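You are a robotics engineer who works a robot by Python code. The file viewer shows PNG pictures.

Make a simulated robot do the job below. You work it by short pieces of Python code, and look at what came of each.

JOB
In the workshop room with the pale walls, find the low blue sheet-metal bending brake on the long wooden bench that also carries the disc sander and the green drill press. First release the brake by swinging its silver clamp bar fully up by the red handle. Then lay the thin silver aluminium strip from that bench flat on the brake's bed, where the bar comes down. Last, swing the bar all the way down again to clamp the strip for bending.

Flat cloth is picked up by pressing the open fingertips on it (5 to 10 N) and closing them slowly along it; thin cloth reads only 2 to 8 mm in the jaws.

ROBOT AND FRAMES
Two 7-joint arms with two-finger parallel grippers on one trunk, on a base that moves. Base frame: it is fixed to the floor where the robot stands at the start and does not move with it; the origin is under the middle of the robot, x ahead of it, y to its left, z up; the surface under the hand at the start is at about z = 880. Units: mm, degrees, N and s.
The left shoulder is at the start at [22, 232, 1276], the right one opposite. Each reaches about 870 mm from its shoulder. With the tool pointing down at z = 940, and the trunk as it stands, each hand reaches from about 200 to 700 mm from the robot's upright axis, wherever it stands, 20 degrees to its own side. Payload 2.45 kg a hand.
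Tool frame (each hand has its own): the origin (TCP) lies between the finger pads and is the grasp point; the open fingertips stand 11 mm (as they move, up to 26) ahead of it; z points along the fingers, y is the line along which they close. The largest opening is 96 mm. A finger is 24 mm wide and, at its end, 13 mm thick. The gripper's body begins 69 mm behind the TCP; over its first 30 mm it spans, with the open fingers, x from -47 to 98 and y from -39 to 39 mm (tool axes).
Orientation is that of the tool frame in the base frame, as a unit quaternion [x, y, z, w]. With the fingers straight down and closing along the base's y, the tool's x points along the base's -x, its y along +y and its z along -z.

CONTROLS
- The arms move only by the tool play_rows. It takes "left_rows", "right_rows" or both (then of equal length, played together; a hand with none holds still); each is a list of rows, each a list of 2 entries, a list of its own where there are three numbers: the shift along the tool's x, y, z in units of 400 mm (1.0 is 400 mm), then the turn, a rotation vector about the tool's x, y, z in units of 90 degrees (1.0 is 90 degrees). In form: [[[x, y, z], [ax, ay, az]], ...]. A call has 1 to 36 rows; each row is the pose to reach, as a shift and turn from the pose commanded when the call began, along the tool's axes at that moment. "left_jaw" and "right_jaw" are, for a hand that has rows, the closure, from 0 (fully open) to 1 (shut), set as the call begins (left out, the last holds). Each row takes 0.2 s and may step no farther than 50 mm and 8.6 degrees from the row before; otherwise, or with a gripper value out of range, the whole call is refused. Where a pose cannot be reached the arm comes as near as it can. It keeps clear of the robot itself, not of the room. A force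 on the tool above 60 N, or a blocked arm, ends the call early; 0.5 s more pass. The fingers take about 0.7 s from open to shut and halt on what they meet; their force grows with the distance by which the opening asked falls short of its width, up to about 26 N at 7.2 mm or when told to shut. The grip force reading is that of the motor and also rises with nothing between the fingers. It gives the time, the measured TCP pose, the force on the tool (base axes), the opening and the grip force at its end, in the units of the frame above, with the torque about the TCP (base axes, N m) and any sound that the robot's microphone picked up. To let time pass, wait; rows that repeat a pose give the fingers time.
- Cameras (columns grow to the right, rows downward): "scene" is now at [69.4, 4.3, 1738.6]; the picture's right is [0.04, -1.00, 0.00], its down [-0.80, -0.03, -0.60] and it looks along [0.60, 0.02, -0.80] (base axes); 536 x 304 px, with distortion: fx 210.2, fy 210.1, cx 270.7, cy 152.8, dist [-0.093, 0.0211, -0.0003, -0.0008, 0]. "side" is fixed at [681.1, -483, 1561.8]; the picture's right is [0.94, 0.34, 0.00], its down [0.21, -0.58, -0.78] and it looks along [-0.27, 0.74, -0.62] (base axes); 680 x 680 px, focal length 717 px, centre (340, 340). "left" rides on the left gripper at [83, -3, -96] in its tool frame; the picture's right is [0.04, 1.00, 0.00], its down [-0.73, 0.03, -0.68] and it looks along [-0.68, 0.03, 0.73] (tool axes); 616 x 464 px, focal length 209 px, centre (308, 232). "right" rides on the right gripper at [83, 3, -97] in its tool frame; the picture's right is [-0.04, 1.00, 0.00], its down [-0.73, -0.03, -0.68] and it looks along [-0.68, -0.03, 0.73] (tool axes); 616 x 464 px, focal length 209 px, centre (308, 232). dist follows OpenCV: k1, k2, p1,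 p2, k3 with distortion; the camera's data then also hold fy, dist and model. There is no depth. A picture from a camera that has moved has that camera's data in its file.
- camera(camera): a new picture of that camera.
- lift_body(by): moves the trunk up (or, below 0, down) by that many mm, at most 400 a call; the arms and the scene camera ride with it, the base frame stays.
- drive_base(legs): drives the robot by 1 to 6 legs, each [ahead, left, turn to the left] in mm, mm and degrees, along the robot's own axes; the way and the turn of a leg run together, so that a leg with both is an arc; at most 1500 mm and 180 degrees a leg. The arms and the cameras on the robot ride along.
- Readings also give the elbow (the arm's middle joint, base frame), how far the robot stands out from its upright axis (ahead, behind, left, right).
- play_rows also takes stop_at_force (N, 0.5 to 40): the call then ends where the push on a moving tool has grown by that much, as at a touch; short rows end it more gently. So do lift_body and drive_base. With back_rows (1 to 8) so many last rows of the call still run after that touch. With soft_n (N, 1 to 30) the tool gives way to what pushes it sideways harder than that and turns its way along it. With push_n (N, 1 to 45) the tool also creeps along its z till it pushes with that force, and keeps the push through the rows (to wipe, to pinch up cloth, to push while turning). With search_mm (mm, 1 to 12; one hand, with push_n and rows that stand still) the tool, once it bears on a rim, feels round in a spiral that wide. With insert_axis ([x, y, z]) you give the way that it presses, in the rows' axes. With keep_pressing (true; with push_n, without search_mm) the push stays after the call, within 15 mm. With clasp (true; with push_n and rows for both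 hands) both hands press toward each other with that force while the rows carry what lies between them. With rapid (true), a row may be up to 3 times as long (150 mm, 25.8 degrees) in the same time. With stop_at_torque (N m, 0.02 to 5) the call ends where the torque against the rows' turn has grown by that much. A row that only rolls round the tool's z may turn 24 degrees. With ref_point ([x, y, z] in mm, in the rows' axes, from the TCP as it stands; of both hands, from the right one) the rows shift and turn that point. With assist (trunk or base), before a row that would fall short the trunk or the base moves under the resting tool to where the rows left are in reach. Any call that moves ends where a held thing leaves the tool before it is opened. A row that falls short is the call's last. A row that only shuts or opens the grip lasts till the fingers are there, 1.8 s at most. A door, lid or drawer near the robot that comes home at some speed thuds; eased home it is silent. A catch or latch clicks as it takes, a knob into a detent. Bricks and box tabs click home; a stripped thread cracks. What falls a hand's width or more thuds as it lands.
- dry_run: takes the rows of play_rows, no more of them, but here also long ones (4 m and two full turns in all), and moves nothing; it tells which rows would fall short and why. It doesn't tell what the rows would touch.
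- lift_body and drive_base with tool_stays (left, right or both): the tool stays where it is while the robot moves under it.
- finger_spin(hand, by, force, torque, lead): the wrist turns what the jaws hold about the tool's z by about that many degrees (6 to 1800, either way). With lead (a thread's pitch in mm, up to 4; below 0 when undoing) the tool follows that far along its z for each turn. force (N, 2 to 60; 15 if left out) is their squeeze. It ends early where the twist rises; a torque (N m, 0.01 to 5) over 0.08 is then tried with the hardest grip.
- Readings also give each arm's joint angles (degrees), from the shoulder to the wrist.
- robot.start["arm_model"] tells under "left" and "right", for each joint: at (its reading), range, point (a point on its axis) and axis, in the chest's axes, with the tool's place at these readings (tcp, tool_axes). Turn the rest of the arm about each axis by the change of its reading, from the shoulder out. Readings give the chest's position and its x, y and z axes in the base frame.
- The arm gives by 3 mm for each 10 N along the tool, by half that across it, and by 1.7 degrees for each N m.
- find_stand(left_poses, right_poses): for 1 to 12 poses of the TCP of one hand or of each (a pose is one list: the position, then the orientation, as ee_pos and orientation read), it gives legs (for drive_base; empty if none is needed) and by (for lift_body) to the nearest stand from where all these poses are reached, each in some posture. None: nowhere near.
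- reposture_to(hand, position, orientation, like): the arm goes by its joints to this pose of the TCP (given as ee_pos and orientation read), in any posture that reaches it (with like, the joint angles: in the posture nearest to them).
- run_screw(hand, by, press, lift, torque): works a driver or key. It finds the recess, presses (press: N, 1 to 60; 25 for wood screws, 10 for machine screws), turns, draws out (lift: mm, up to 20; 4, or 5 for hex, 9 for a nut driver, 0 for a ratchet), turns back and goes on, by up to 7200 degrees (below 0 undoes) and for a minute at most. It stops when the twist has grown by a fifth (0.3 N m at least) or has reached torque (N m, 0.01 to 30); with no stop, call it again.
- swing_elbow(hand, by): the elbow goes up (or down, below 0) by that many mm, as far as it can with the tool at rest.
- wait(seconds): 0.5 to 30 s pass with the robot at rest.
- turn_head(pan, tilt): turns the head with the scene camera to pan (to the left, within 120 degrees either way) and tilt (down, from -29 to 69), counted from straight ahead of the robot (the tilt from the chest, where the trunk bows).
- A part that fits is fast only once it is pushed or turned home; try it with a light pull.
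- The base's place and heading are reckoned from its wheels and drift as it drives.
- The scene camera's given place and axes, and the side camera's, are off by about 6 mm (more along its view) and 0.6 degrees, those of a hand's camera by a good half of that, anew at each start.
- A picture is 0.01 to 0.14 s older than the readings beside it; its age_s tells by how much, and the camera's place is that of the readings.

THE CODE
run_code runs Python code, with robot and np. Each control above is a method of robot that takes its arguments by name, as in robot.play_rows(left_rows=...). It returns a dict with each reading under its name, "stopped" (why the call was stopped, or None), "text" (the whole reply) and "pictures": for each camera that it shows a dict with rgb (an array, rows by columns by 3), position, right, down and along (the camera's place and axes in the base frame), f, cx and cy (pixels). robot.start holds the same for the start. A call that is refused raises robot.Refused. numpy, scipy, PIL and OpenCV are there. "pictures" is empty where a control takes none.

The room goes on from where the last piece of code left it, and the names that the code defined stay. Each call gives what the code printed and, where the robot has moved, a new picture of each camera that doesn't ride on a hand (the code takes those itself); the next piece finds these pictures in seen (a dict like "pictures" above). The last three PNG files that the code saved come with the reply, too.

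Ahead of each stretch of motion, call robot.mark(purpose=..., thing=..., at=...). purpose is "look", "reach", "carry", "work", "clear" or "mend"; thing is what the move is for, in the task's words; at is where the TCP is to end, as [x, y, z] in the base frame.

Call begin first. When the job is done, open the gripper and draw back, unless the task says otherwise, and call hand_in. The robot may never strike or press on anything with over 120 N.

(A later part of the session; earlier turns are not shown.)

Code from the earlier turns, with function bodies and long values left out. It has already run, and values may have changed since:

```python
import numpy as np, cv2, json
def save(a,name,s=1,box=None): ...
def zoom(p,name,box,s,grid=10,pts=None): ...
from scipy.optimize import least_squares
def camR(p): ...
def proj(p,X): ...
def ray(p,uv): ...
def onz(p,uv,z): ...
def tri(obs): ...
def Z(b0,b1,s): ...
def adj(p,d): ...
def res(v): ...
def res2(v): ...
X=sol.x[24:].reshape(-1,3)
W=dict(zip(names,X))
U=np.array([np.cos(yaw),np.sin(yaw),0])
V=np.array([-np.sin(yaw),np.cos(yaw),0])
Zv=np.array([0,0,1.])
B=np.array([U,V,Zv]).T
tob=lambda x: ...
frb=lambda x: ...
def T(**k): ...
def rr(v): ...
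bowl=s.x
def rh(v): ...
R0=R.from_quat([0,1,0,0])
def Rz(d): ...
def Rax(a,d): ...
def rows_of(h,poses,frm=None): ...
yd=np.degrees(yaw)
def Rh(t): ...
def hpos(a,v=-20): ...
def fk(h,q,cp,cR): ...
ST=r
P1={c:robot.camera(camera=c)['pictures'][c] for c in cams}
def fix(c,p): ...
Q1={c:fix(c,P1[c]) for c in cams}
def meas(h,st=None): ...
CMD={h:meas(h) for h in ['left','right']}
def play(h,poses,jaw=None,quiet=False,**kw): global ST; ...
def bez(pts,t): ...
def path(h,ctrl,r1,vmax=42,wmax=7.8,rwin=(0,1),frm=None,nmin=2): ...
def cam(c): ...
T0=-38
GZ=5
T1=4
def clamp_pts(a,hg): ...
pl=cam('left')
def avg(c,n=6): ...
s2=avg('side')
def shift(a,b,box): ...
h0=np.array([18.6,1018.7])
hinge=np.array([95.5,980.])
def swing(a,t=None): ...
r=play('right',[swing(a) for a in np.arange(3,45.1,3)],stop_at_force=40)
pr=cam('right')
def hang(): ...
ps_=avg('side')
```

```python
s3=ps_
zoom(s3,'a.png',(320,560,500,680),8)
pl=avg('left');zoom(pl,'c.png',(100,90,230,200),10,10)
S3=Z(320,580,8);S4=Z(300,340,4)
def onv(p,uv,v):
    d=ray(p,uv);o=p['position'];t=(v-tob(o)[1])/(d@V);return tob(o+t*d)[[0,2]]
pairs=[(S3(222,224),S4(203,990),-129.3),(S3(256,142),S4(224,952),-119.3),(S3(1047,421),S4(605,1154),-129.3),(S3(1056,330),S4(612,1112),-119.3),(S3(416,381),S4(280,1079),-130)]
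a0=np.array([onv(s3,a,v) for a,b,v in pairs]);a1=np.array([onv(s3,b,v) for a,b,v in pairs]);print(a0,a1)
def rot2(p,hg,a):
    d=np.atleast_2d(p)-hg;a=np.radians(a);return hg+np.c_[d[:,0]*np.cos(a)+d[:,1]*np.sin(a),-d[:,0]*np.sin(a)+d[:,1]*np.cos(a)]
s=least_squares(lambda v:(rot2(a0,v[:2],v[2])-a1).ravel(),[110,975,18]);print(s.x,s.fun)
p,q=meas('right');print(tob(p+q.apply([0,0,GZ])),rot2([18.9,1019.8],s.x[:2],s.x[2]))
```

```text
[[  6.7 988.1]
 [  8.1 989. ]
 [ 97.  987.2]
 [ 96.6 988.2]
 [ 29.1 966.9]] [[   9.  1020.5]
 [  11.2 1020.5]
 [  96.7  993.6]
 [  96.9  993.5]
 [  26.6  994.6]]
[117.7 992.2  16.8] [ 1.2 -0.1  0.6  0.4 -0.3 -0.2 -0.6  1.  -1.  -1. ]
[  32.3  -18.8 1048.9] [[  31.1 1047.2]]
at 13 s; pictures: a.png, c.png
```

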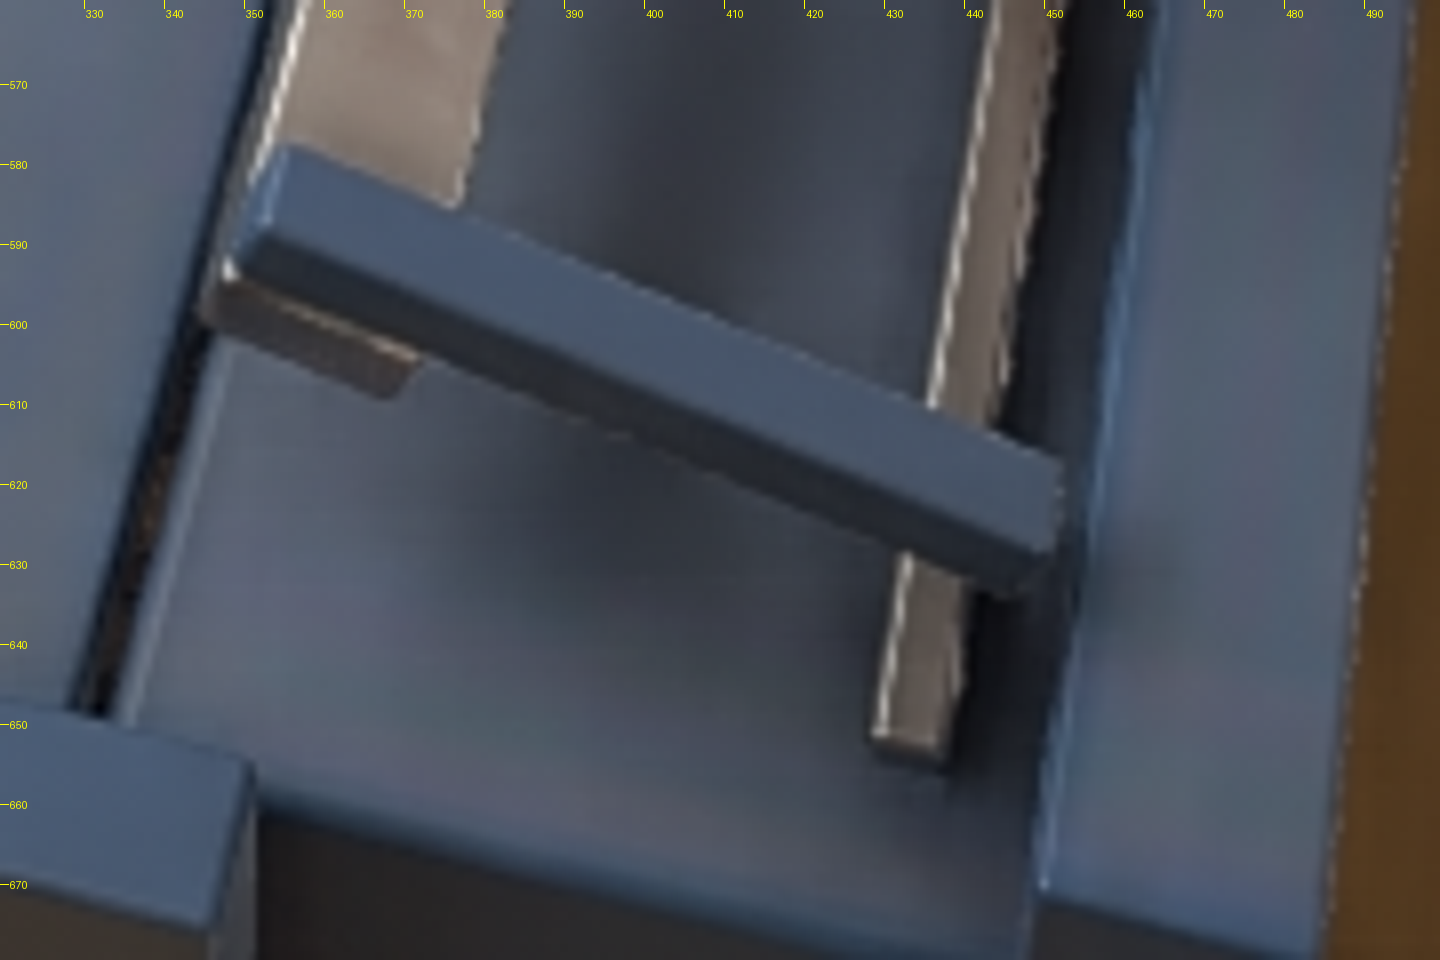

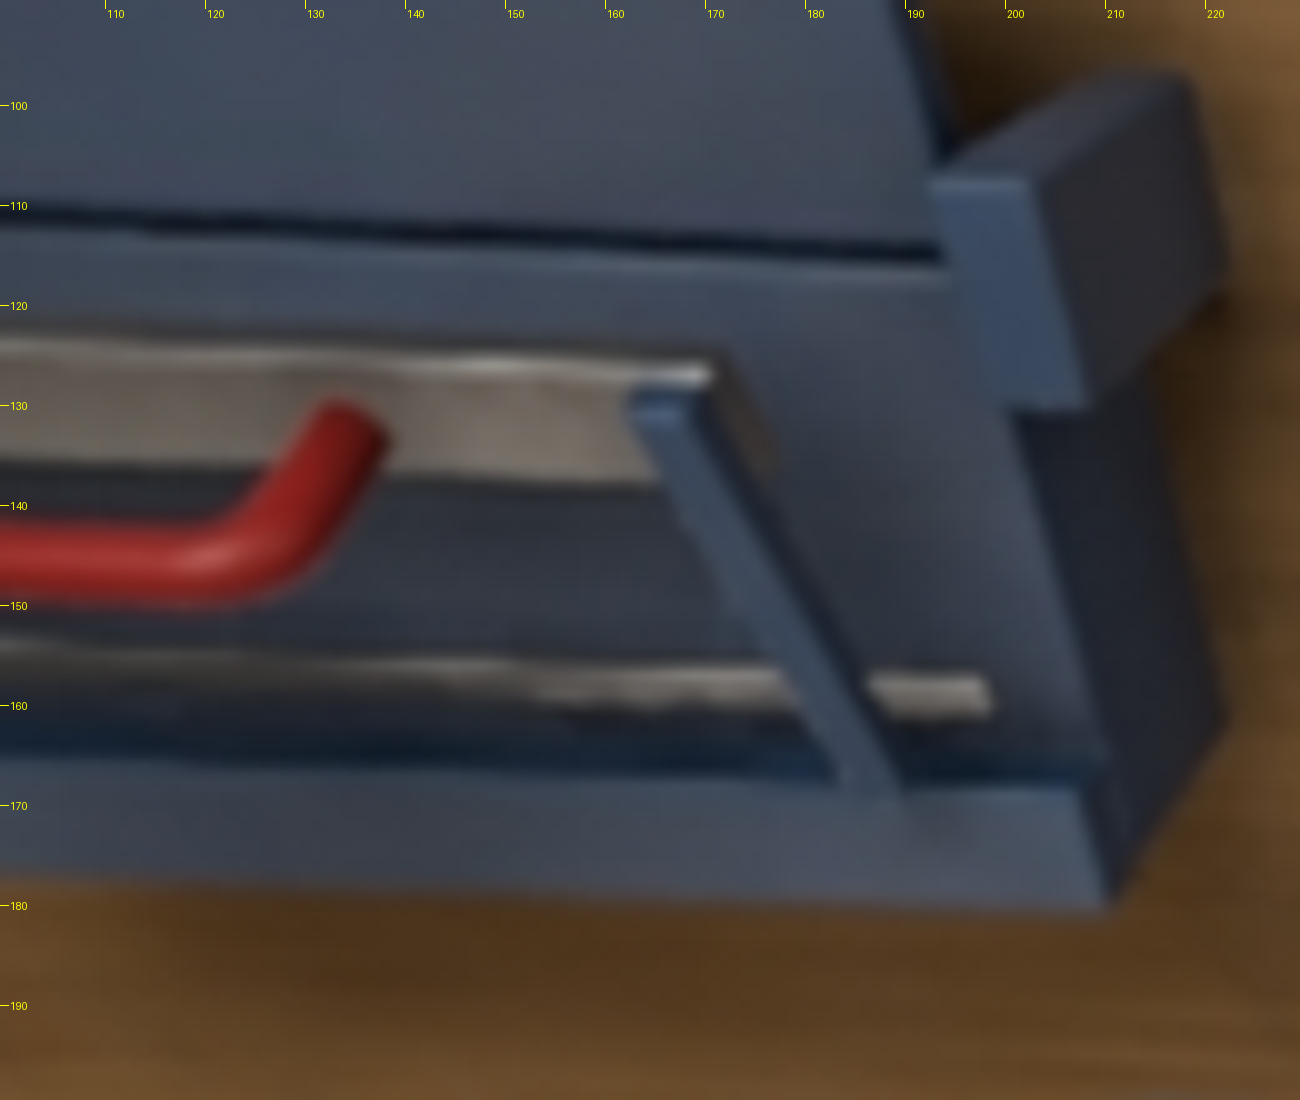

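```python
S5=Z(320,560,8)
pairs=[(S3(226,224),S5(268,228),-129.3),(S3(250,141),S5(286,141),-119.3),(S3(1047,421),S5(1050,550),-129.3),(S3(1058,331),S5(1062,461),-119.3),(S3(416,381),S5(388,403),-130),(S3(420,326),S5(428,358),-130),(S3(226,276),S5(229,272),-130),(S3(218,328),S5(196,318),-130)]
a0=np.array([onv(s3,a,v) for a,b,v in pairs]);a1=np.array([onv(s3,b,v) for a,b,v in pairs]);print(np.c_[a0,a1])
s=least_squares(lambda v:(rot2(a0,v[:2],v[2])-a1).ravel(),[110,975,18]);print(s.x,s.fun)
hinge=np.array([115.5,986.]);print(hang())
for t1 in [-8,0,5]:
    print(t1,robot.dry_run(right_rows=rows_of('right',[swing(a,min(t1,-14+.42*(a-18))) for a in range(20,111,10)]))['text'])
```

```text
[[   7.1  988.3   11.4 1020. ]
 [   7.4  988.9   11.  1020.9]
 [  97.   987.2   96.7  993.2]
 [  96.8  988.1   96.7  994. ]
 [  29.1  966.9   25.3  993.1]
 [  29.3  978.2   29.4 1003.6]
 [   7.4  979.1    7.4 1011.2]
 [   6.6  968.1    3.9 1001. ]]
[116.7 992.2  16.8] [-0.8  0.1  0.1 -0.3 -0.3 -0.2 -0.2  0.   0.3  0.1 -0.4  0.4  0.8 -0.   0.4 -0.1]
(np.float64(18.41381114149542), np.float64(104.30354539795894), np.float64(102.26876355955422))
-8 every row is in reach
0 every row is in reach
5 right hand would fall short: row 10 (row 10: the arm is stretched; short by 8.0 mm and 0.0 degrees; no clear posture reaches the last pose from here; it does with the base 100.0 mm ahead and 0.0 to the left; it does with the tool turned by [2.0, -15.0, 0.0] degrees about the base axes; with assist the robot looks for a place from which the rows are in reach)
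at 13 s; pictures: scene, side
```

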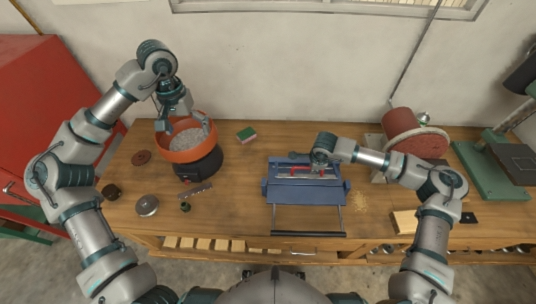

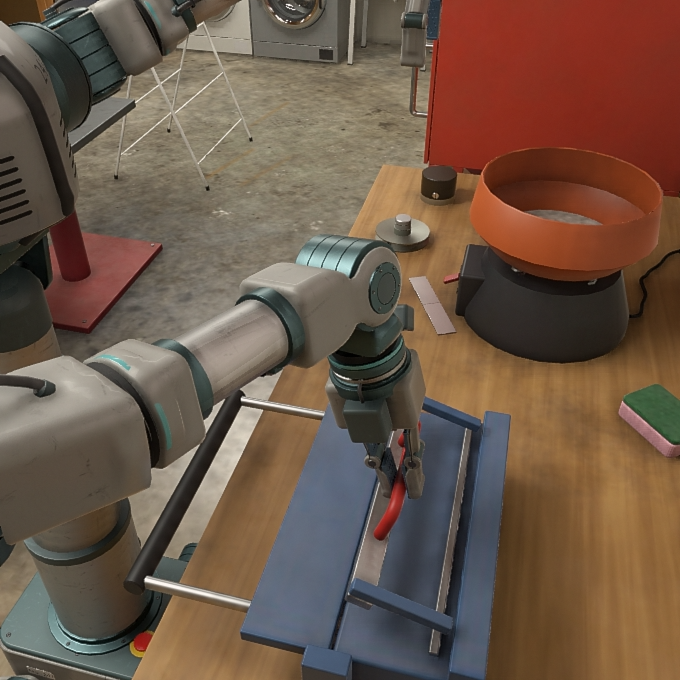

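```python
hinge=np.array([116.,990.]);h0=np.array([18.4,1018.9])
def est_cmd(h):
    p,q=meas(h);f=q.inv().apply(np.array(ST[h+'_wrist_force'],float))
    CMD[h]=(p-q.apply(f*np.array([.15,.15,.3])),q)
est_cmd('right');print(hang())
def swing(a,t=None):
    t=np.interp(a,[0,17,55,85,110],[-22,-14.5,4,4,-2]) if t is None else t
    return hpos(a,-19)-Rh(t).apply([0,0,GZ]),Rh(t)
robot.mark(purpose='work',thing='clamp bar, swung up by the red handle',at=swing(90)[0].tolist())
r=play('right',[swing(a) for a in np.arange(20,104,2.6)],stop_at_force=40)
print('force uvz',np.array(r['right_wrist_force'])@B);print(hang())
pr=cam('right');save(pr['rgb'],'a.png',2)
s4=avg('side');zoom(s4,'b.png',(340,300,600,680),4,20,pts=proj(s4,clamp_pts(hang()[0],hinge))-.5)
```

```text
(np.float64(18.611084641079543), np.float64(102.35149204380313), np.float64(101.7888500770099))
t: 18.8
right_ee_pos: [674.2, -32.7, 1103.4]
right_orientation: [0.67, 0.74, -0.043, -0.032]
right_wrist_force: [-14.1, -5.6, 6.8]
right_wrist_torque: [-0.14, 0.33, -0.22]
right_gripper_width: 11.7
right_finger_force: 25.6
right_joint angles: [94.6, 15.6, -92.1, 50.1, -83.3, 97.1, -54.9]
right_elbow: [434.3, -213.7, 1299.7]
right joints allow a turn about the tool's z of: [230.0, -110.0]
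robot x, y, heading: [46.8, 44.5, 5.9]
chest position: [48.6, 45.5, 1272.4]
stopped in row 29 (right hand): the force on the tool changed by as much as was asked; the commanded pose now lies on the row's line, as far along as the tool got
brake frame [ 126.4  -19.  1103.4] err [-40.  -0.  20.] [-1.2  6.4 -0.2]
force uvz [-14.6  -4.1   6.8]
(np.float64(78.70187746761265), np.float64(108.87619247249923), np.float64(101.7888500770099))
at 19 s; pictures: scene, side, a.png, b.png
```

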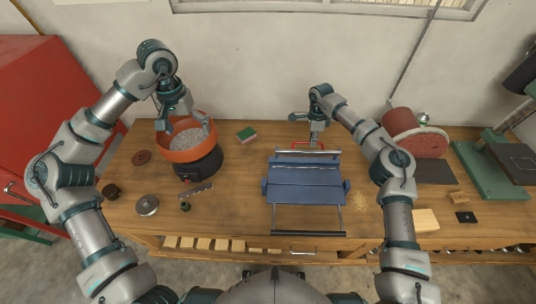

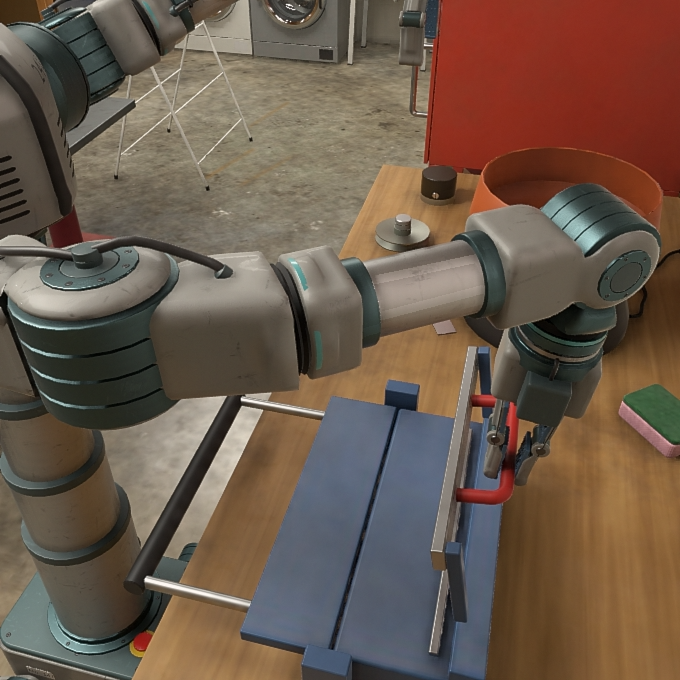

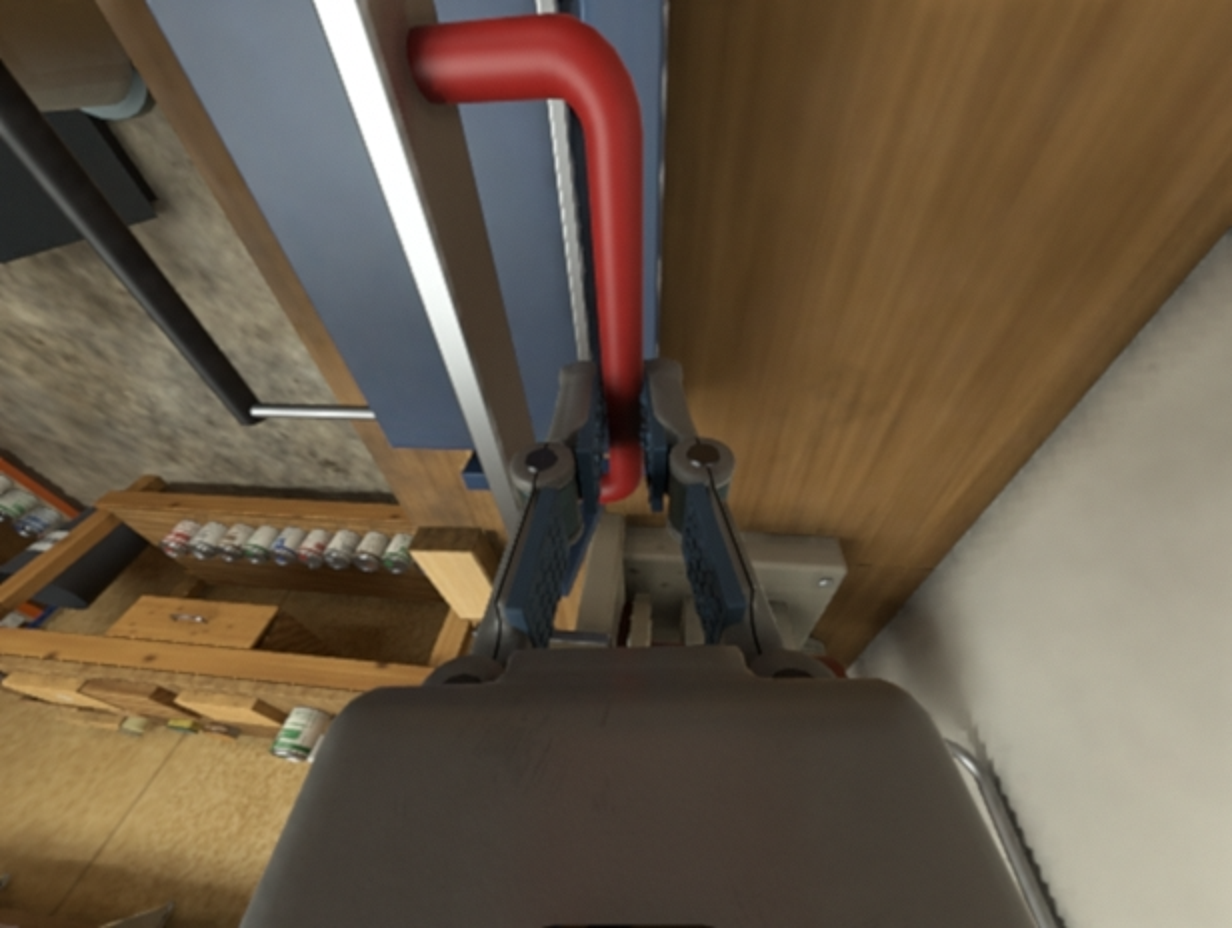

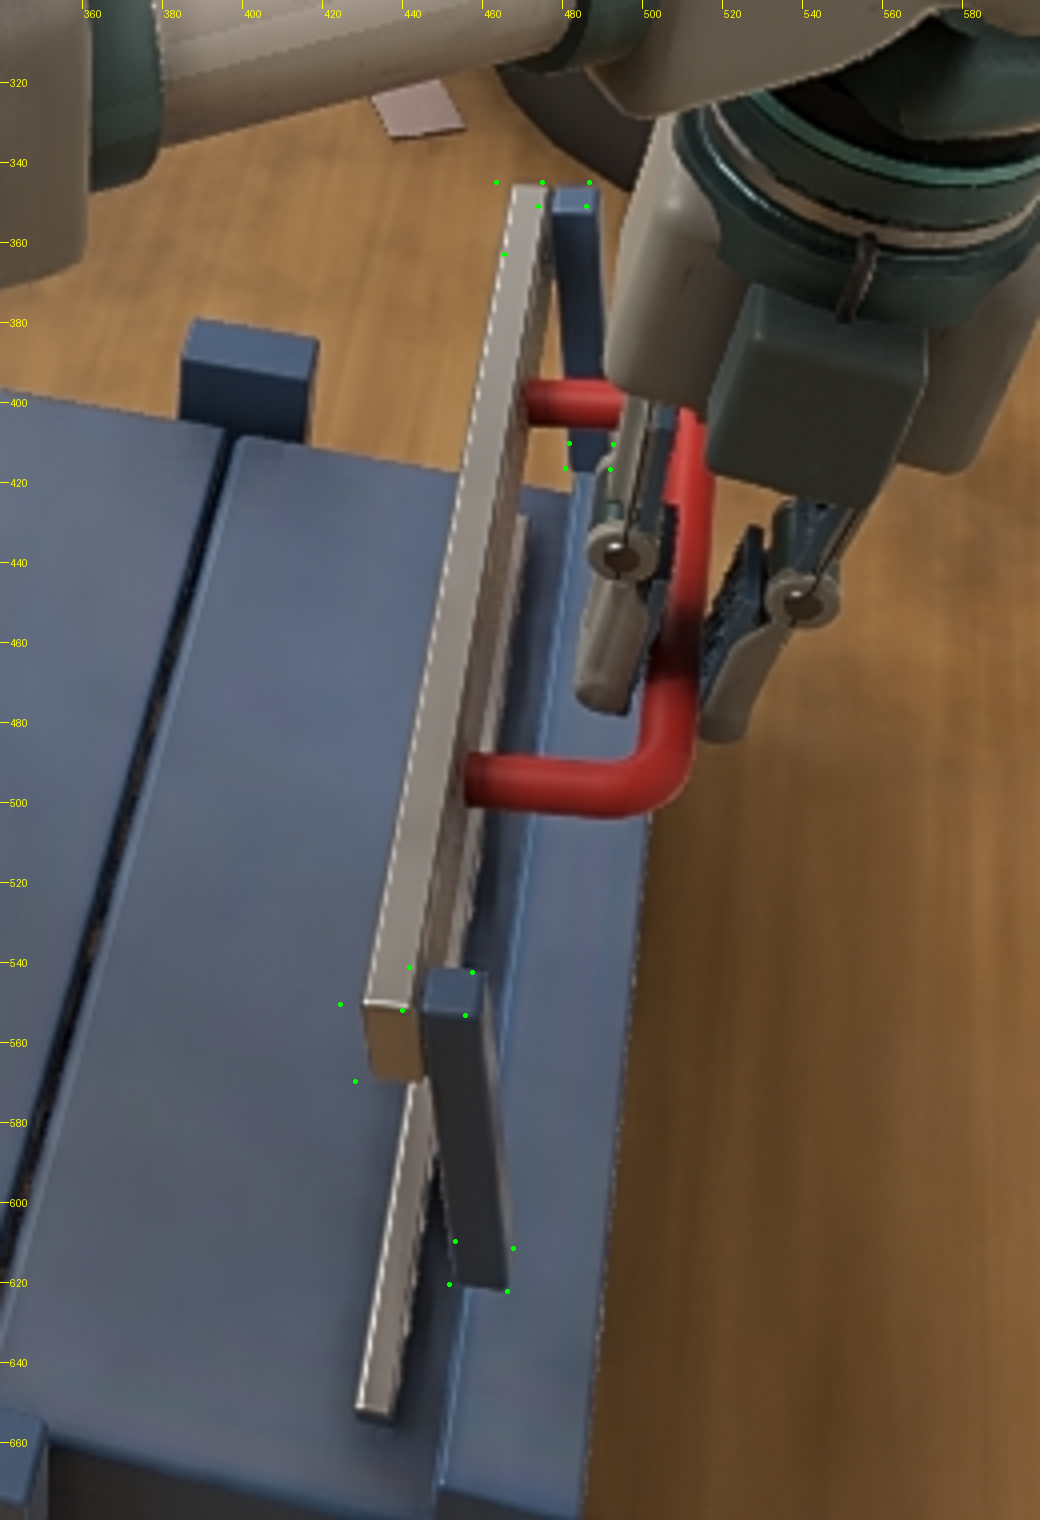

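```python
S6=Z(340,300,4)
n1=[S6(479,1014),S6(486,971),S6(508,1290),S6(514,1246),S6(371,1077),S6(426,1080),S6(415,1004),S6(363,1001)]
a2=np.array([onv(s4,b,pr_[2]) for b,pr_ in zip(n1,pairs)]);print(a2)
s=least_squares(lambda v:np.r_[(rot2(a0,v[:2],v[2])-a1).ravel(),(rot2(a0,v[:2],v[3])-a2).ravel()],[110,975,18,80]);print(s.x,s.fun)
print(rot2([18.9,1019.8],s.x[:2],s.x[3]))
for n,b in [('cheek R',(295,638,358,680)),('cheek L',(380,372,425,400))]:
    print(n,shift(P1['side']['rgb'],s4['rgb'],b))
zoom(s4,'a.png',(415,530,485,635),10)
```

```text
[[  92.9 1098.3]
 [  93.  1098.2]
 [ 108.4 1008. ]
 [ 108.5 1008.5]
 [  74.6 1072.2]
 [  85.1 1075.1]
 [  80.9 1098.2]
 [  71.2 1095.7]]
[115.8 992.1  16.9  79.2] [-0.7  0.1  0.2 -0.3 -0.4 -0.4 -0.2 -0.2  0.3  0.1 -0.4  0.4  0.8 -0.   0.4 -0.  -1.3 -0.1 -0.7 -0.2 -1.   1.6 -0.2  1.6  0.1  0.4  0.7 -0.5  1.8
 -2.   0.6 -0.7]
[[ 124.8 1092.5]]
cheek R ([-0.01, 0.02], 0.964)
cheek L ([-0.02, -0.03], 0.999)
at 19 s; pictures: a.png
```

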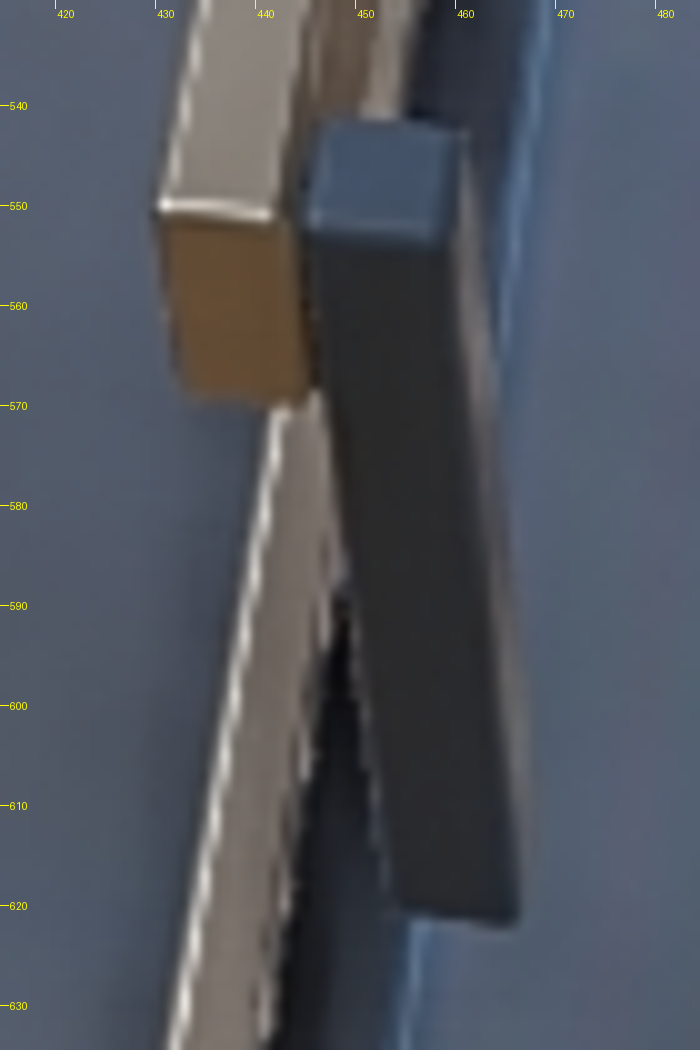

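```python
est_cmd('right');p,q=CMD['right']
tan=U*np.cos(np.radians(7))-Zv*np.sin(np.radians(7))
robot.mark(purpose='work',thing='clamp bar, pressed home against its upper stop',at=meas('right')[0].tolist())
r=play('right',[(p+tan*d+Zv*min(2,d/2),q) for d in np.arange(2,16.1,2)],stop_at_force=22)
print('force uvz',np.array(r['right_wrist_force'])@B);print(hang())
s5=avg('side');print(shift(s4['rgb'],s5['rgb'],(425,535,470,575)))
```

```text
t: 20.5
right_ee_pos: [674.6, -32.7, 1103.2]
right_orientation: [0.67, 0.74, -0.052, -0.04]
right_wrist_force: [-13.5, -4.1, 4.1]
right_wrist_torque: [-0.06, 0.31, -0.16]
right_gripper_width: 11.7
right_finger_force: 26.2
right_joint angles: [94.5, 14.5, -92.0, 47.7, -82.8, 98.5, -56.1]
right_elbow: [434.7, -207.4, 1298.5]
right joints allow a turn about the tool's z of: [230.0, -110.0]
robot x, y, heading: [46.8, 44.5, 5.9]
chest position: [48.3, 45.6, 1274.3]
stopped in row 6 (right hand): the force on the tool changed by as much as was asked; the commanded pose now lies on the row's line, as far along as the tool got
brake frame [ 126.8  -19.1 1103.2] err [-17.6  -0.7   1.5] [-0.1  1.4 -0. ]
force uvz [-13.8  -2.7   4.1]
(np.float64(78.85693355620646), np.float64(108.71683756199934), np.float64(101.7888500770099))
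([-0.01, -0.02], 0.999)
at 20 s; pictures: scene, side
```

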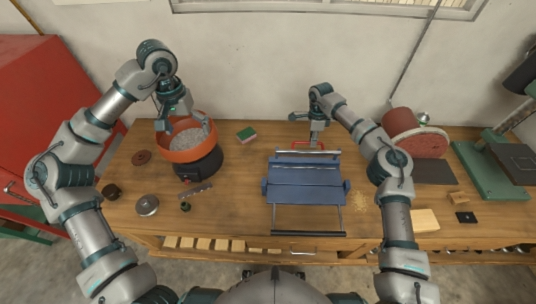

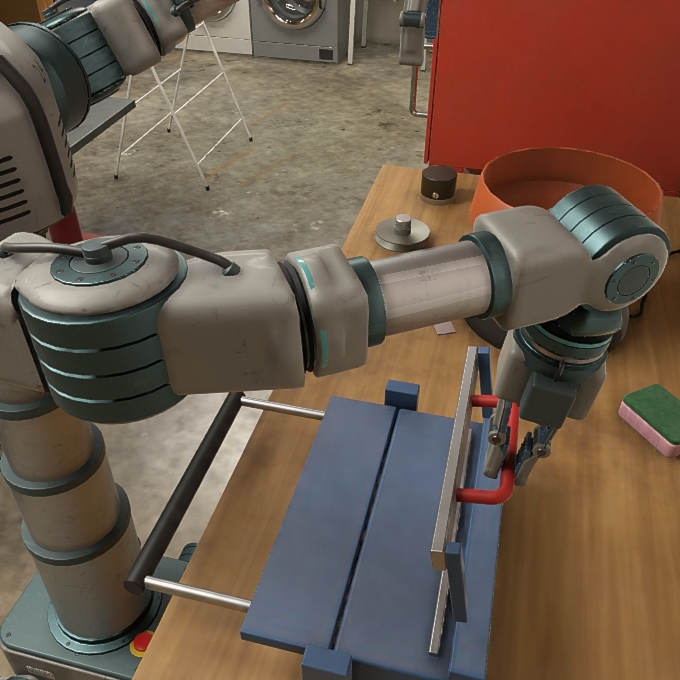

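```python
HOLD=meas('right')
p,q=CMD['right']
robot.mark(purpose='clear',thing='red handle of the clamp bar',at=p.tolist())
r=play('right',[(p-U*2+Zv*.5,q),(p-U*3.5+Zv*1,q),(p-U*4+Zv*1,q)],jaw=0.68)
s6=avg('side');print(shift(s4['rgb'],s6['rgb'],(425,535,470,575)))
pr=cam('right');save(pr['rgb'],'a.png',2)
sc=np.mean([W[n] for n in ['sA','sB','sC','sD']],0);sa=W['sC']+W['sD']-W['sA']-W['sB'];sa[2]=0;sa/=np.linalg.norm(sa)
ang=np.degrees(np.arctan2(sa[1],sa[0]));Rp=Rz(ang+180)*R0
SG=-56
gp=sc+sa*SG;gp[2]=906
hov=gp+Zv*55
ps=path('left',[hov+np.array([-10,0,230]),hov],Rp,rwin=(0,.85));print(len(ps),ang,gp)
Rpl=Rz(yd+180)*R0
print(robot.dry_run(left_rows=rows_of('left',ps+[(gp,Rp),(gp+Zv*130,Rp),(frb([-54,10,1040]),Rpl),(frb([-54,10,986]),Rpl)]))['text'])
```

```text
t: 22.2
right_ee_pos: [674.2, -33.5, 1102.0]
right_orientation: [0.671, 0.739, -0.049, -0.037]
right_wrist_force: [-0.5, 0.3, -1.0]
right_wrist_torque: [0.0, 0.0, 0.02]
right_gripper_width: 30.5
right_finger_force: 0.2
right_joint angles: [94.6, 16.0, -91.9, 51.0, -83.0, 97.9, -54.3]
right_elbow: [433.7, -211.8, 1296.2]
right joints allow a turn about the tool's z of: [230.0, -110.0]
robot x, y, heading: [46.6, 44.5, 5.9]
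chest position: [52.6, 46.2, 1273.5]
brake frame [ 126.3  -19.8 1102. ] err [ 3.5 -0.8 -2.2] [ 0.  -0.5 -0.2]
([-0.02, -0.0], 0.999)
22 -57.7708392232691 [461.2 510.1 906. ]
every row is in reach
at 22 s; pictures: scene, side, a.png
```

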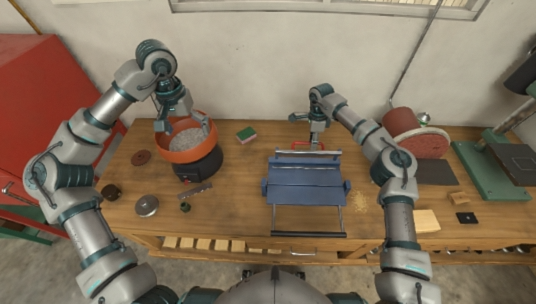

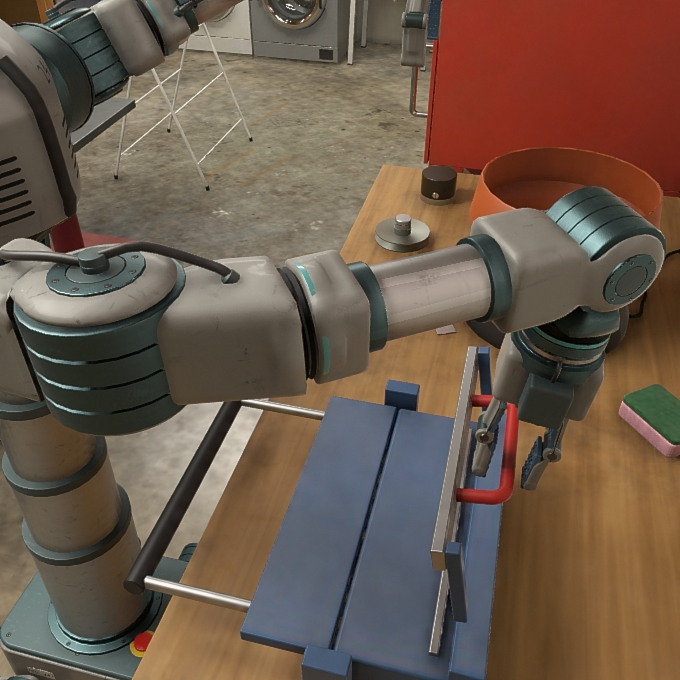

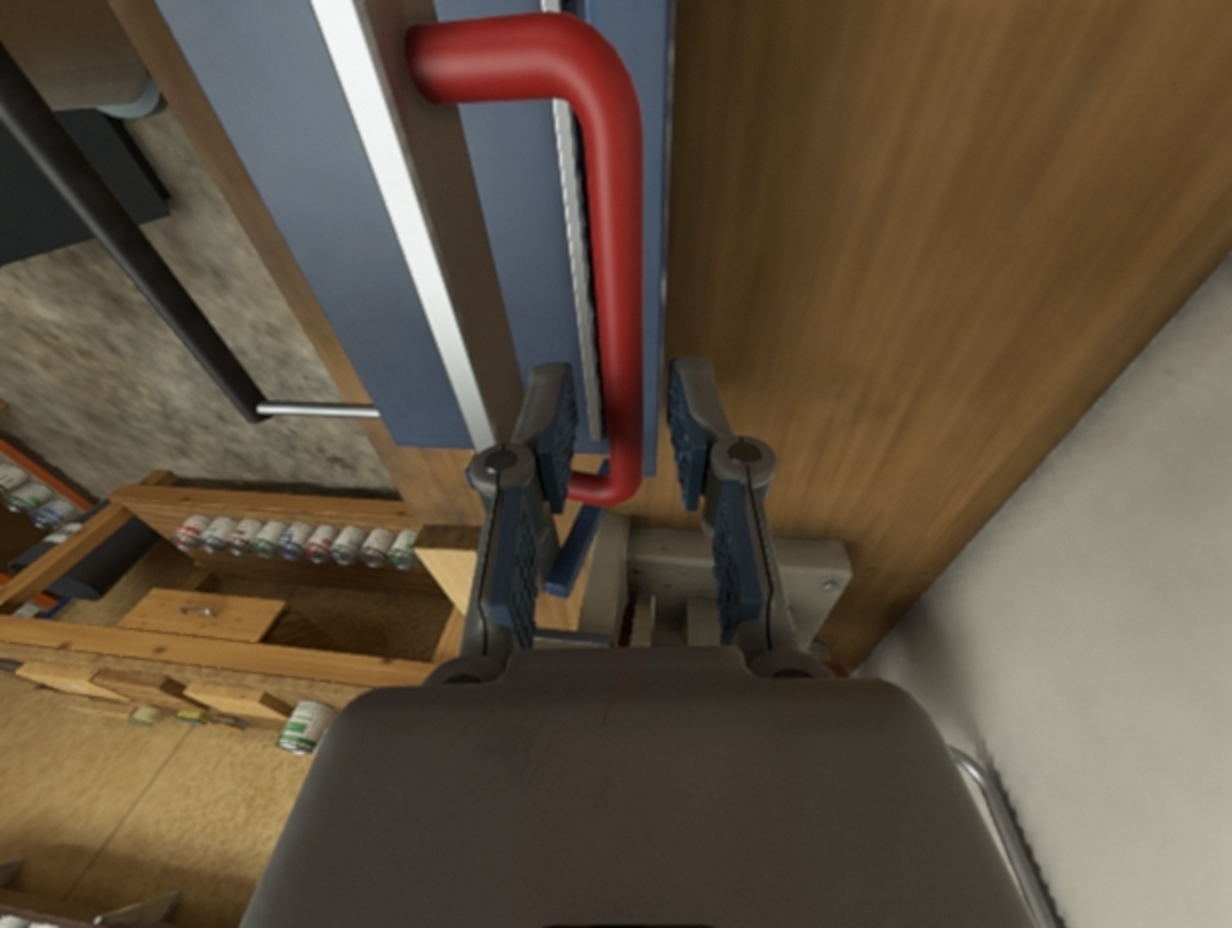

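```python
CMD['right']=meas('right')
th=np.radians(np.arange(0,360,10))
circ=lambda c,r,z:np.c_[c[0]+r*np.cos(th),c[1]+r*np.sin(th),np.full(len(th),z)]
pts=np.r_[circ(bowl,bowl[3],bowl[2]),circ(bowl,130,1055)]
pl=avg('left');zoom(pl,'a.png',(280,30,480,290),4,20,pts=proj(pl,np.r_[pts,X[14:]])-.5)
zoom(Q1['side'],'b.png',(440,130,680,370),4,20,pts=proj(Q1['side'],pts)-.5)
body=np.array([[x,y,z] for x,y in [(98,20),(98,-20),(60,20),(60,-20),(35,39),(35,-39),(-47,39),(-47,-39),(0,55),(0,-55),(39,39),(39,-39)] for z in [-69,-120,-200]])
for p,q in ps:
    w=p+q.apply(body);m=w[:,2]<1125
    print(p,round((np.linalg.norm(w[m,:2]-bowl[:2],axis=1)-130).min()) if m.any() else '')
```

```text
[ 472.9  343.6 1321.5] 
[ 472.2  348.9 1317.2] 
[ 471.1  357.6 1309.9] 
[ 469.6  369.6 1299.4] 
[ 467.7  384.4 1285.3] 
[ 465.7  401.3 1267.5] 
[ 463.9  417.4 1248.3] 
[ 462.3  432.4 1228.2] 
[ 461.   446.2 1207.2] 
[ 459.9  458.6 1185.4] 
[ 459.   469.7 1162.8] 
[ 458.5  479.4 1139.6] 
[ 458.1  487.7 1115.9] 
[ 458.1  494.6 1091.7] 
[ 458.2  500.1 1067.2] 
[ 458.6  504.4 1042.4] 26
[ 459.2  507.4 1018. ] 23
[459.8 509.  997.5] 21
[460.3 509.8 981.6] 20
[460.8 510.  970.1] 20
[461.1 510.1 963.3] 20
[461.2 510.1 961. ] 20
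at 22 s; pictures: a.png, b.png
```

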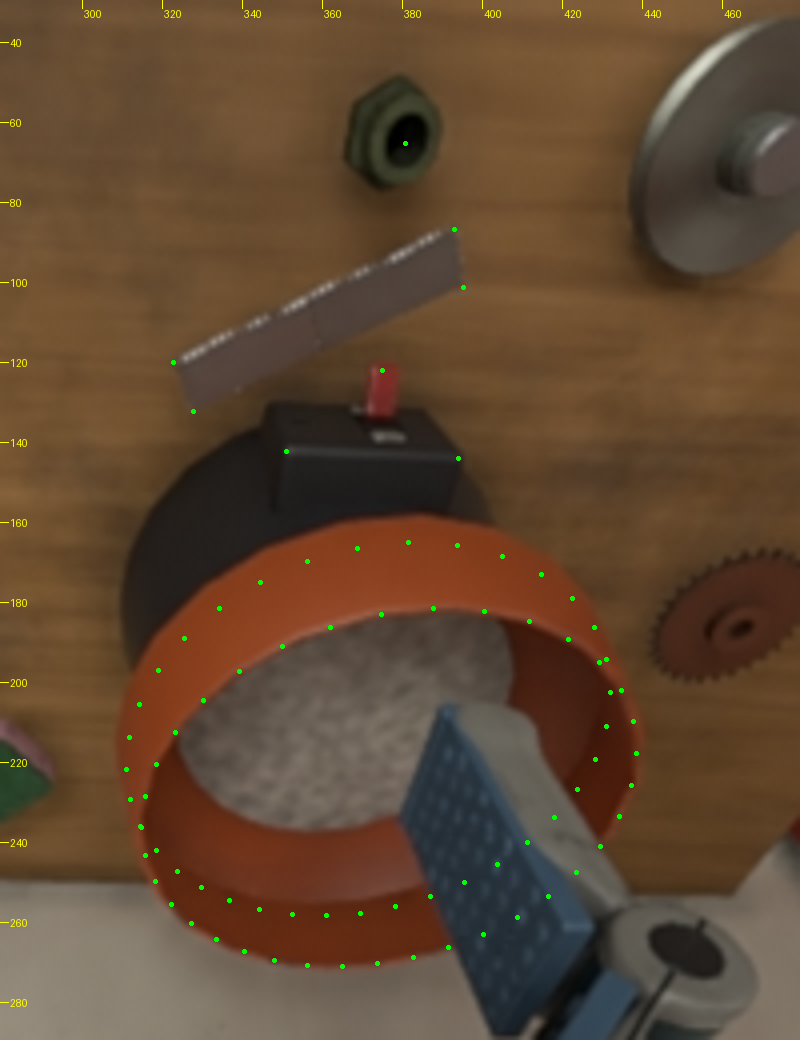

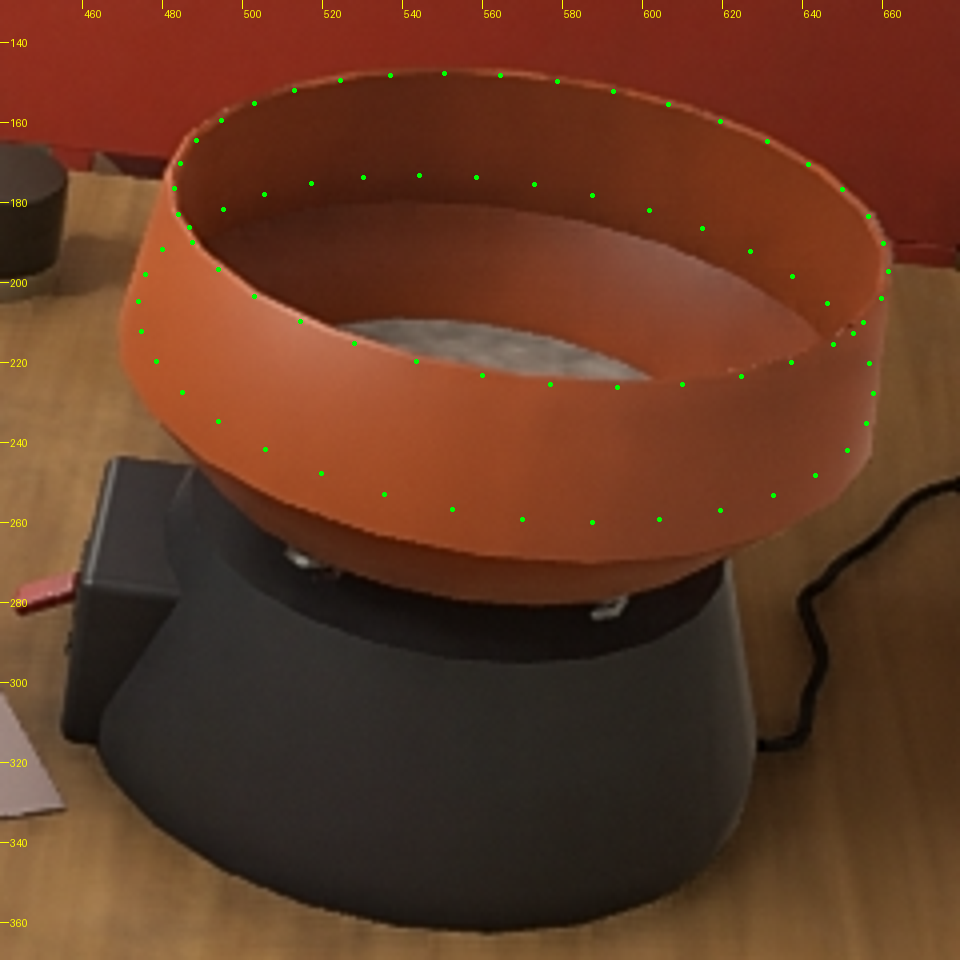

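```python
ps=path('left',[hov+np.array([-35,-5,230]),hov],Rp,rwin=(0,.9))
robot.mark(purpose='reach',thing='thin silver aluminium strip',at=gp.tolist())
r=play('left',ps,jaw=0.57)
print(r['right_ee_pos'],r['right_wrist_force'])
pl=avg('left');save(pl['rgb'],'a.png',2)
zoom(pl,'b.png',(190,0,430,280),4,20,pts=proj(pl,X[14:])-.5)
```

```text
t: 27.2
left_ee_pos: [461.5, 510.4, 961.7]
left_orientation: [0.874, -0.487, 0.0, 0.001]
left_wrist_force: [-0.4, 0.1, 0.4]
left_wrist_torque: [-0.01, 0.0, 0.0]
left_gripper_width: 41.0
left_finger_force: 0.0
left_joint angles: [94.7, 67.2, -112.5, 96.6, -90.7, 71.1, -35.0]
left_elbow: [169.4, 596.2, 1275.2]
left joints allow a turn about the tool's z of: [130.0, -200.0]
robot x, y, heading: [46.7, 44.5, 5.9]
chest position: [53.0, 46.4, 1273.4]
brake frame [-29.3 543.1 961.7] err [0.3 0.3 0.7] [-0.1  0.1 -0.5]
[674.1, -33.4, 1102.0] [-0.4, 0.4, 0.4]
at 27 s; pictures: scene, side, a.png, b.png
```

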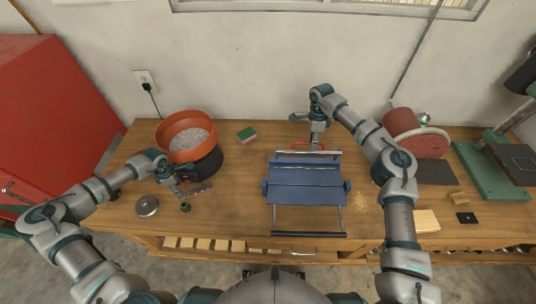

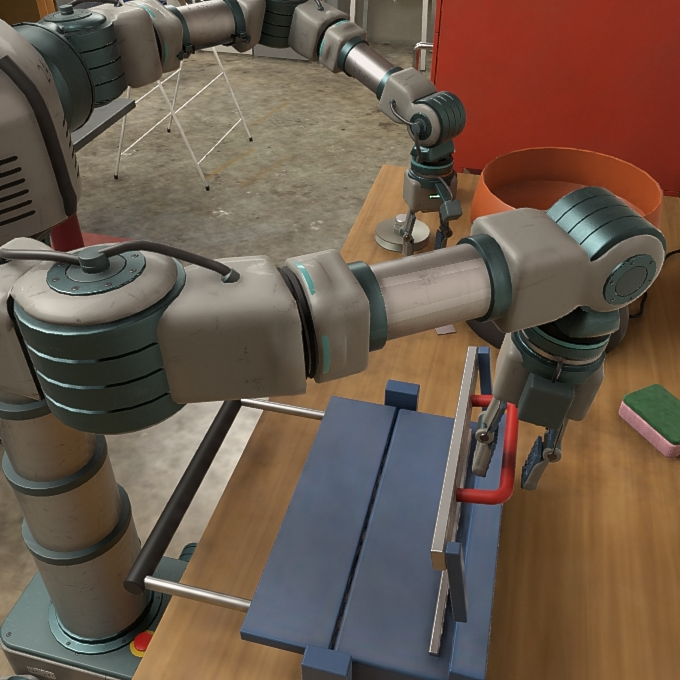

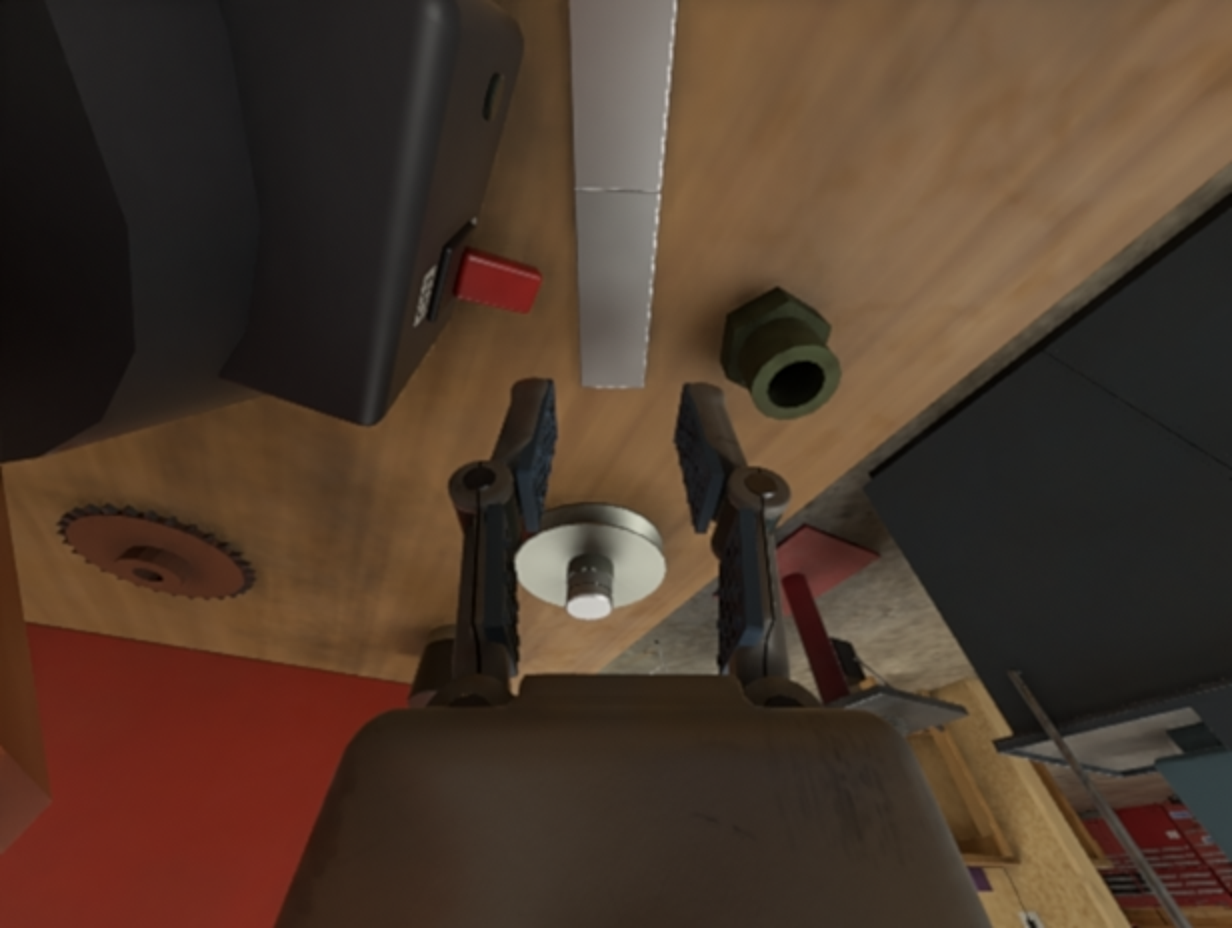

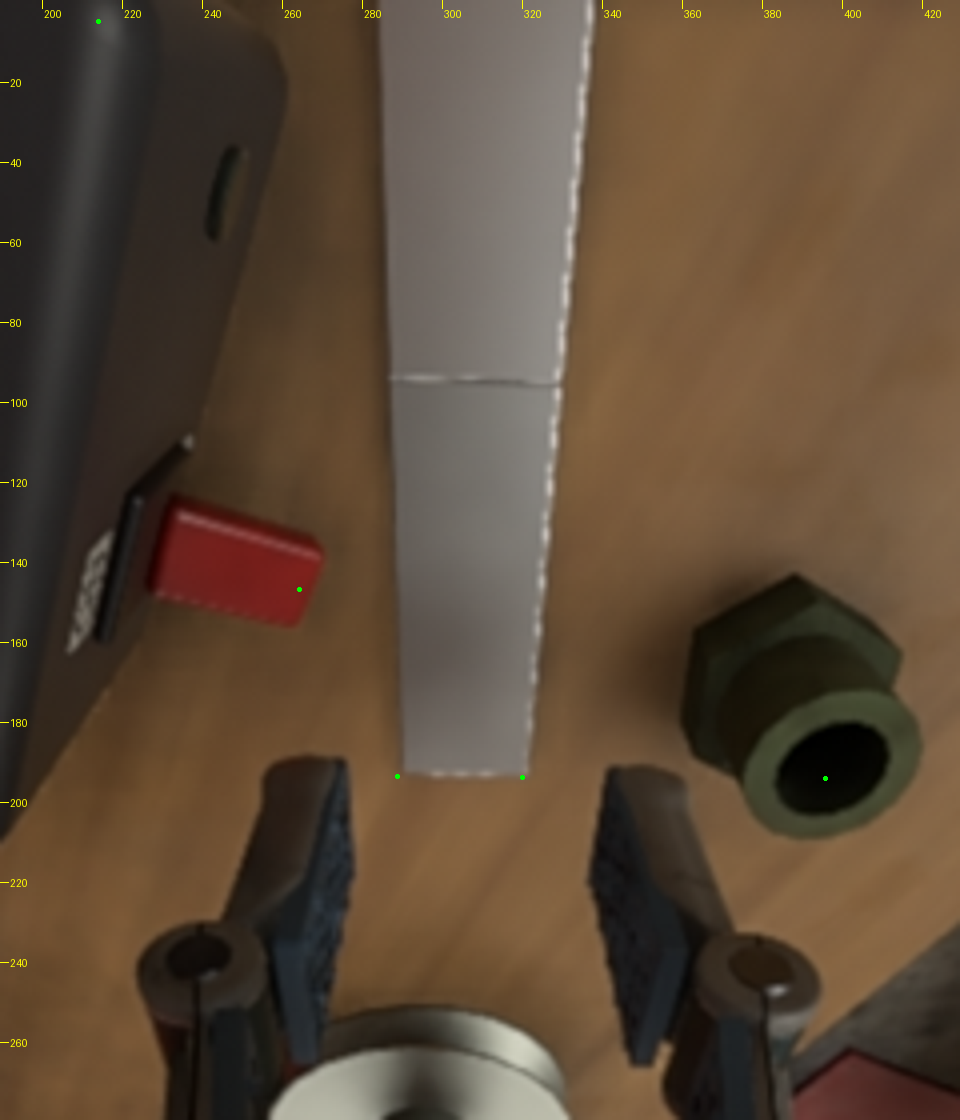

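```python
Lz=Z(190,0,4)
p,q=meas('left')
tl=lambda x:q.inv().apply(x-p)
for n,uv,z in [('endL',Lz(404,773),881.5),('endR',Lz(529,776),881.5),('midL',Lz(390,377),881.5),('midR',Lz(562,385),881.5),('topL',Lz(379,4),881.5),('topR',Lz(595,4),881.5),('sw tip near',Lz(298,626),909),('sw root near',Lz(150,595),918),('nut',Lz(830,767),920),('nut rim',Lz(744,785),920),('nut hex',Lz(682,720),893),('nut hex',Lz(692,630),880),('tipL',Lz(345,759),p[2]-25),('tipR',Lz(610,768),p[2]-25),('knL',Lz(199,957),p[2]+22),('knR',Lz(761,972),p[2]+22),('knLo',Lz(137,968),p[2]+22),('knRo',Lz(821,990),p[2]+22)]:
    print(n,tl(onz(pl,uv,z)))
```

```text
endL [-23.1 -12.9  80.2]
endR [-22.9  17.   80.2]
midL [ 57.  -14.1  80.2]
midR [57.  16.  80.3]
topL [100.9 -14.5  80.3]
topR [102.1  15.5  80.3]
sw tip near [ 23.7 -29.3  52.7]
sw root near [ 31.8 -50.9  43.6]
nut [ 5.3 68.5 41.8]
nut rim [ 0.8 53.6 41.8]
nut hex [-0.6 47.2 68.8]
nut hex [13.6 48.8 81.8]
tipL [ 13.9 -18.7  25. ]
tipR [13.8 24.1 25.1]
knL [ 15.2 -30.6 -22. ]
knR [ 15.   36.3 -21.9]
knLo [ 13.1 -38.3 -22.1]
knRo [ 12.2  44.6 -21.9]
at 27 s; pictures: none, as the robot has not moved
```

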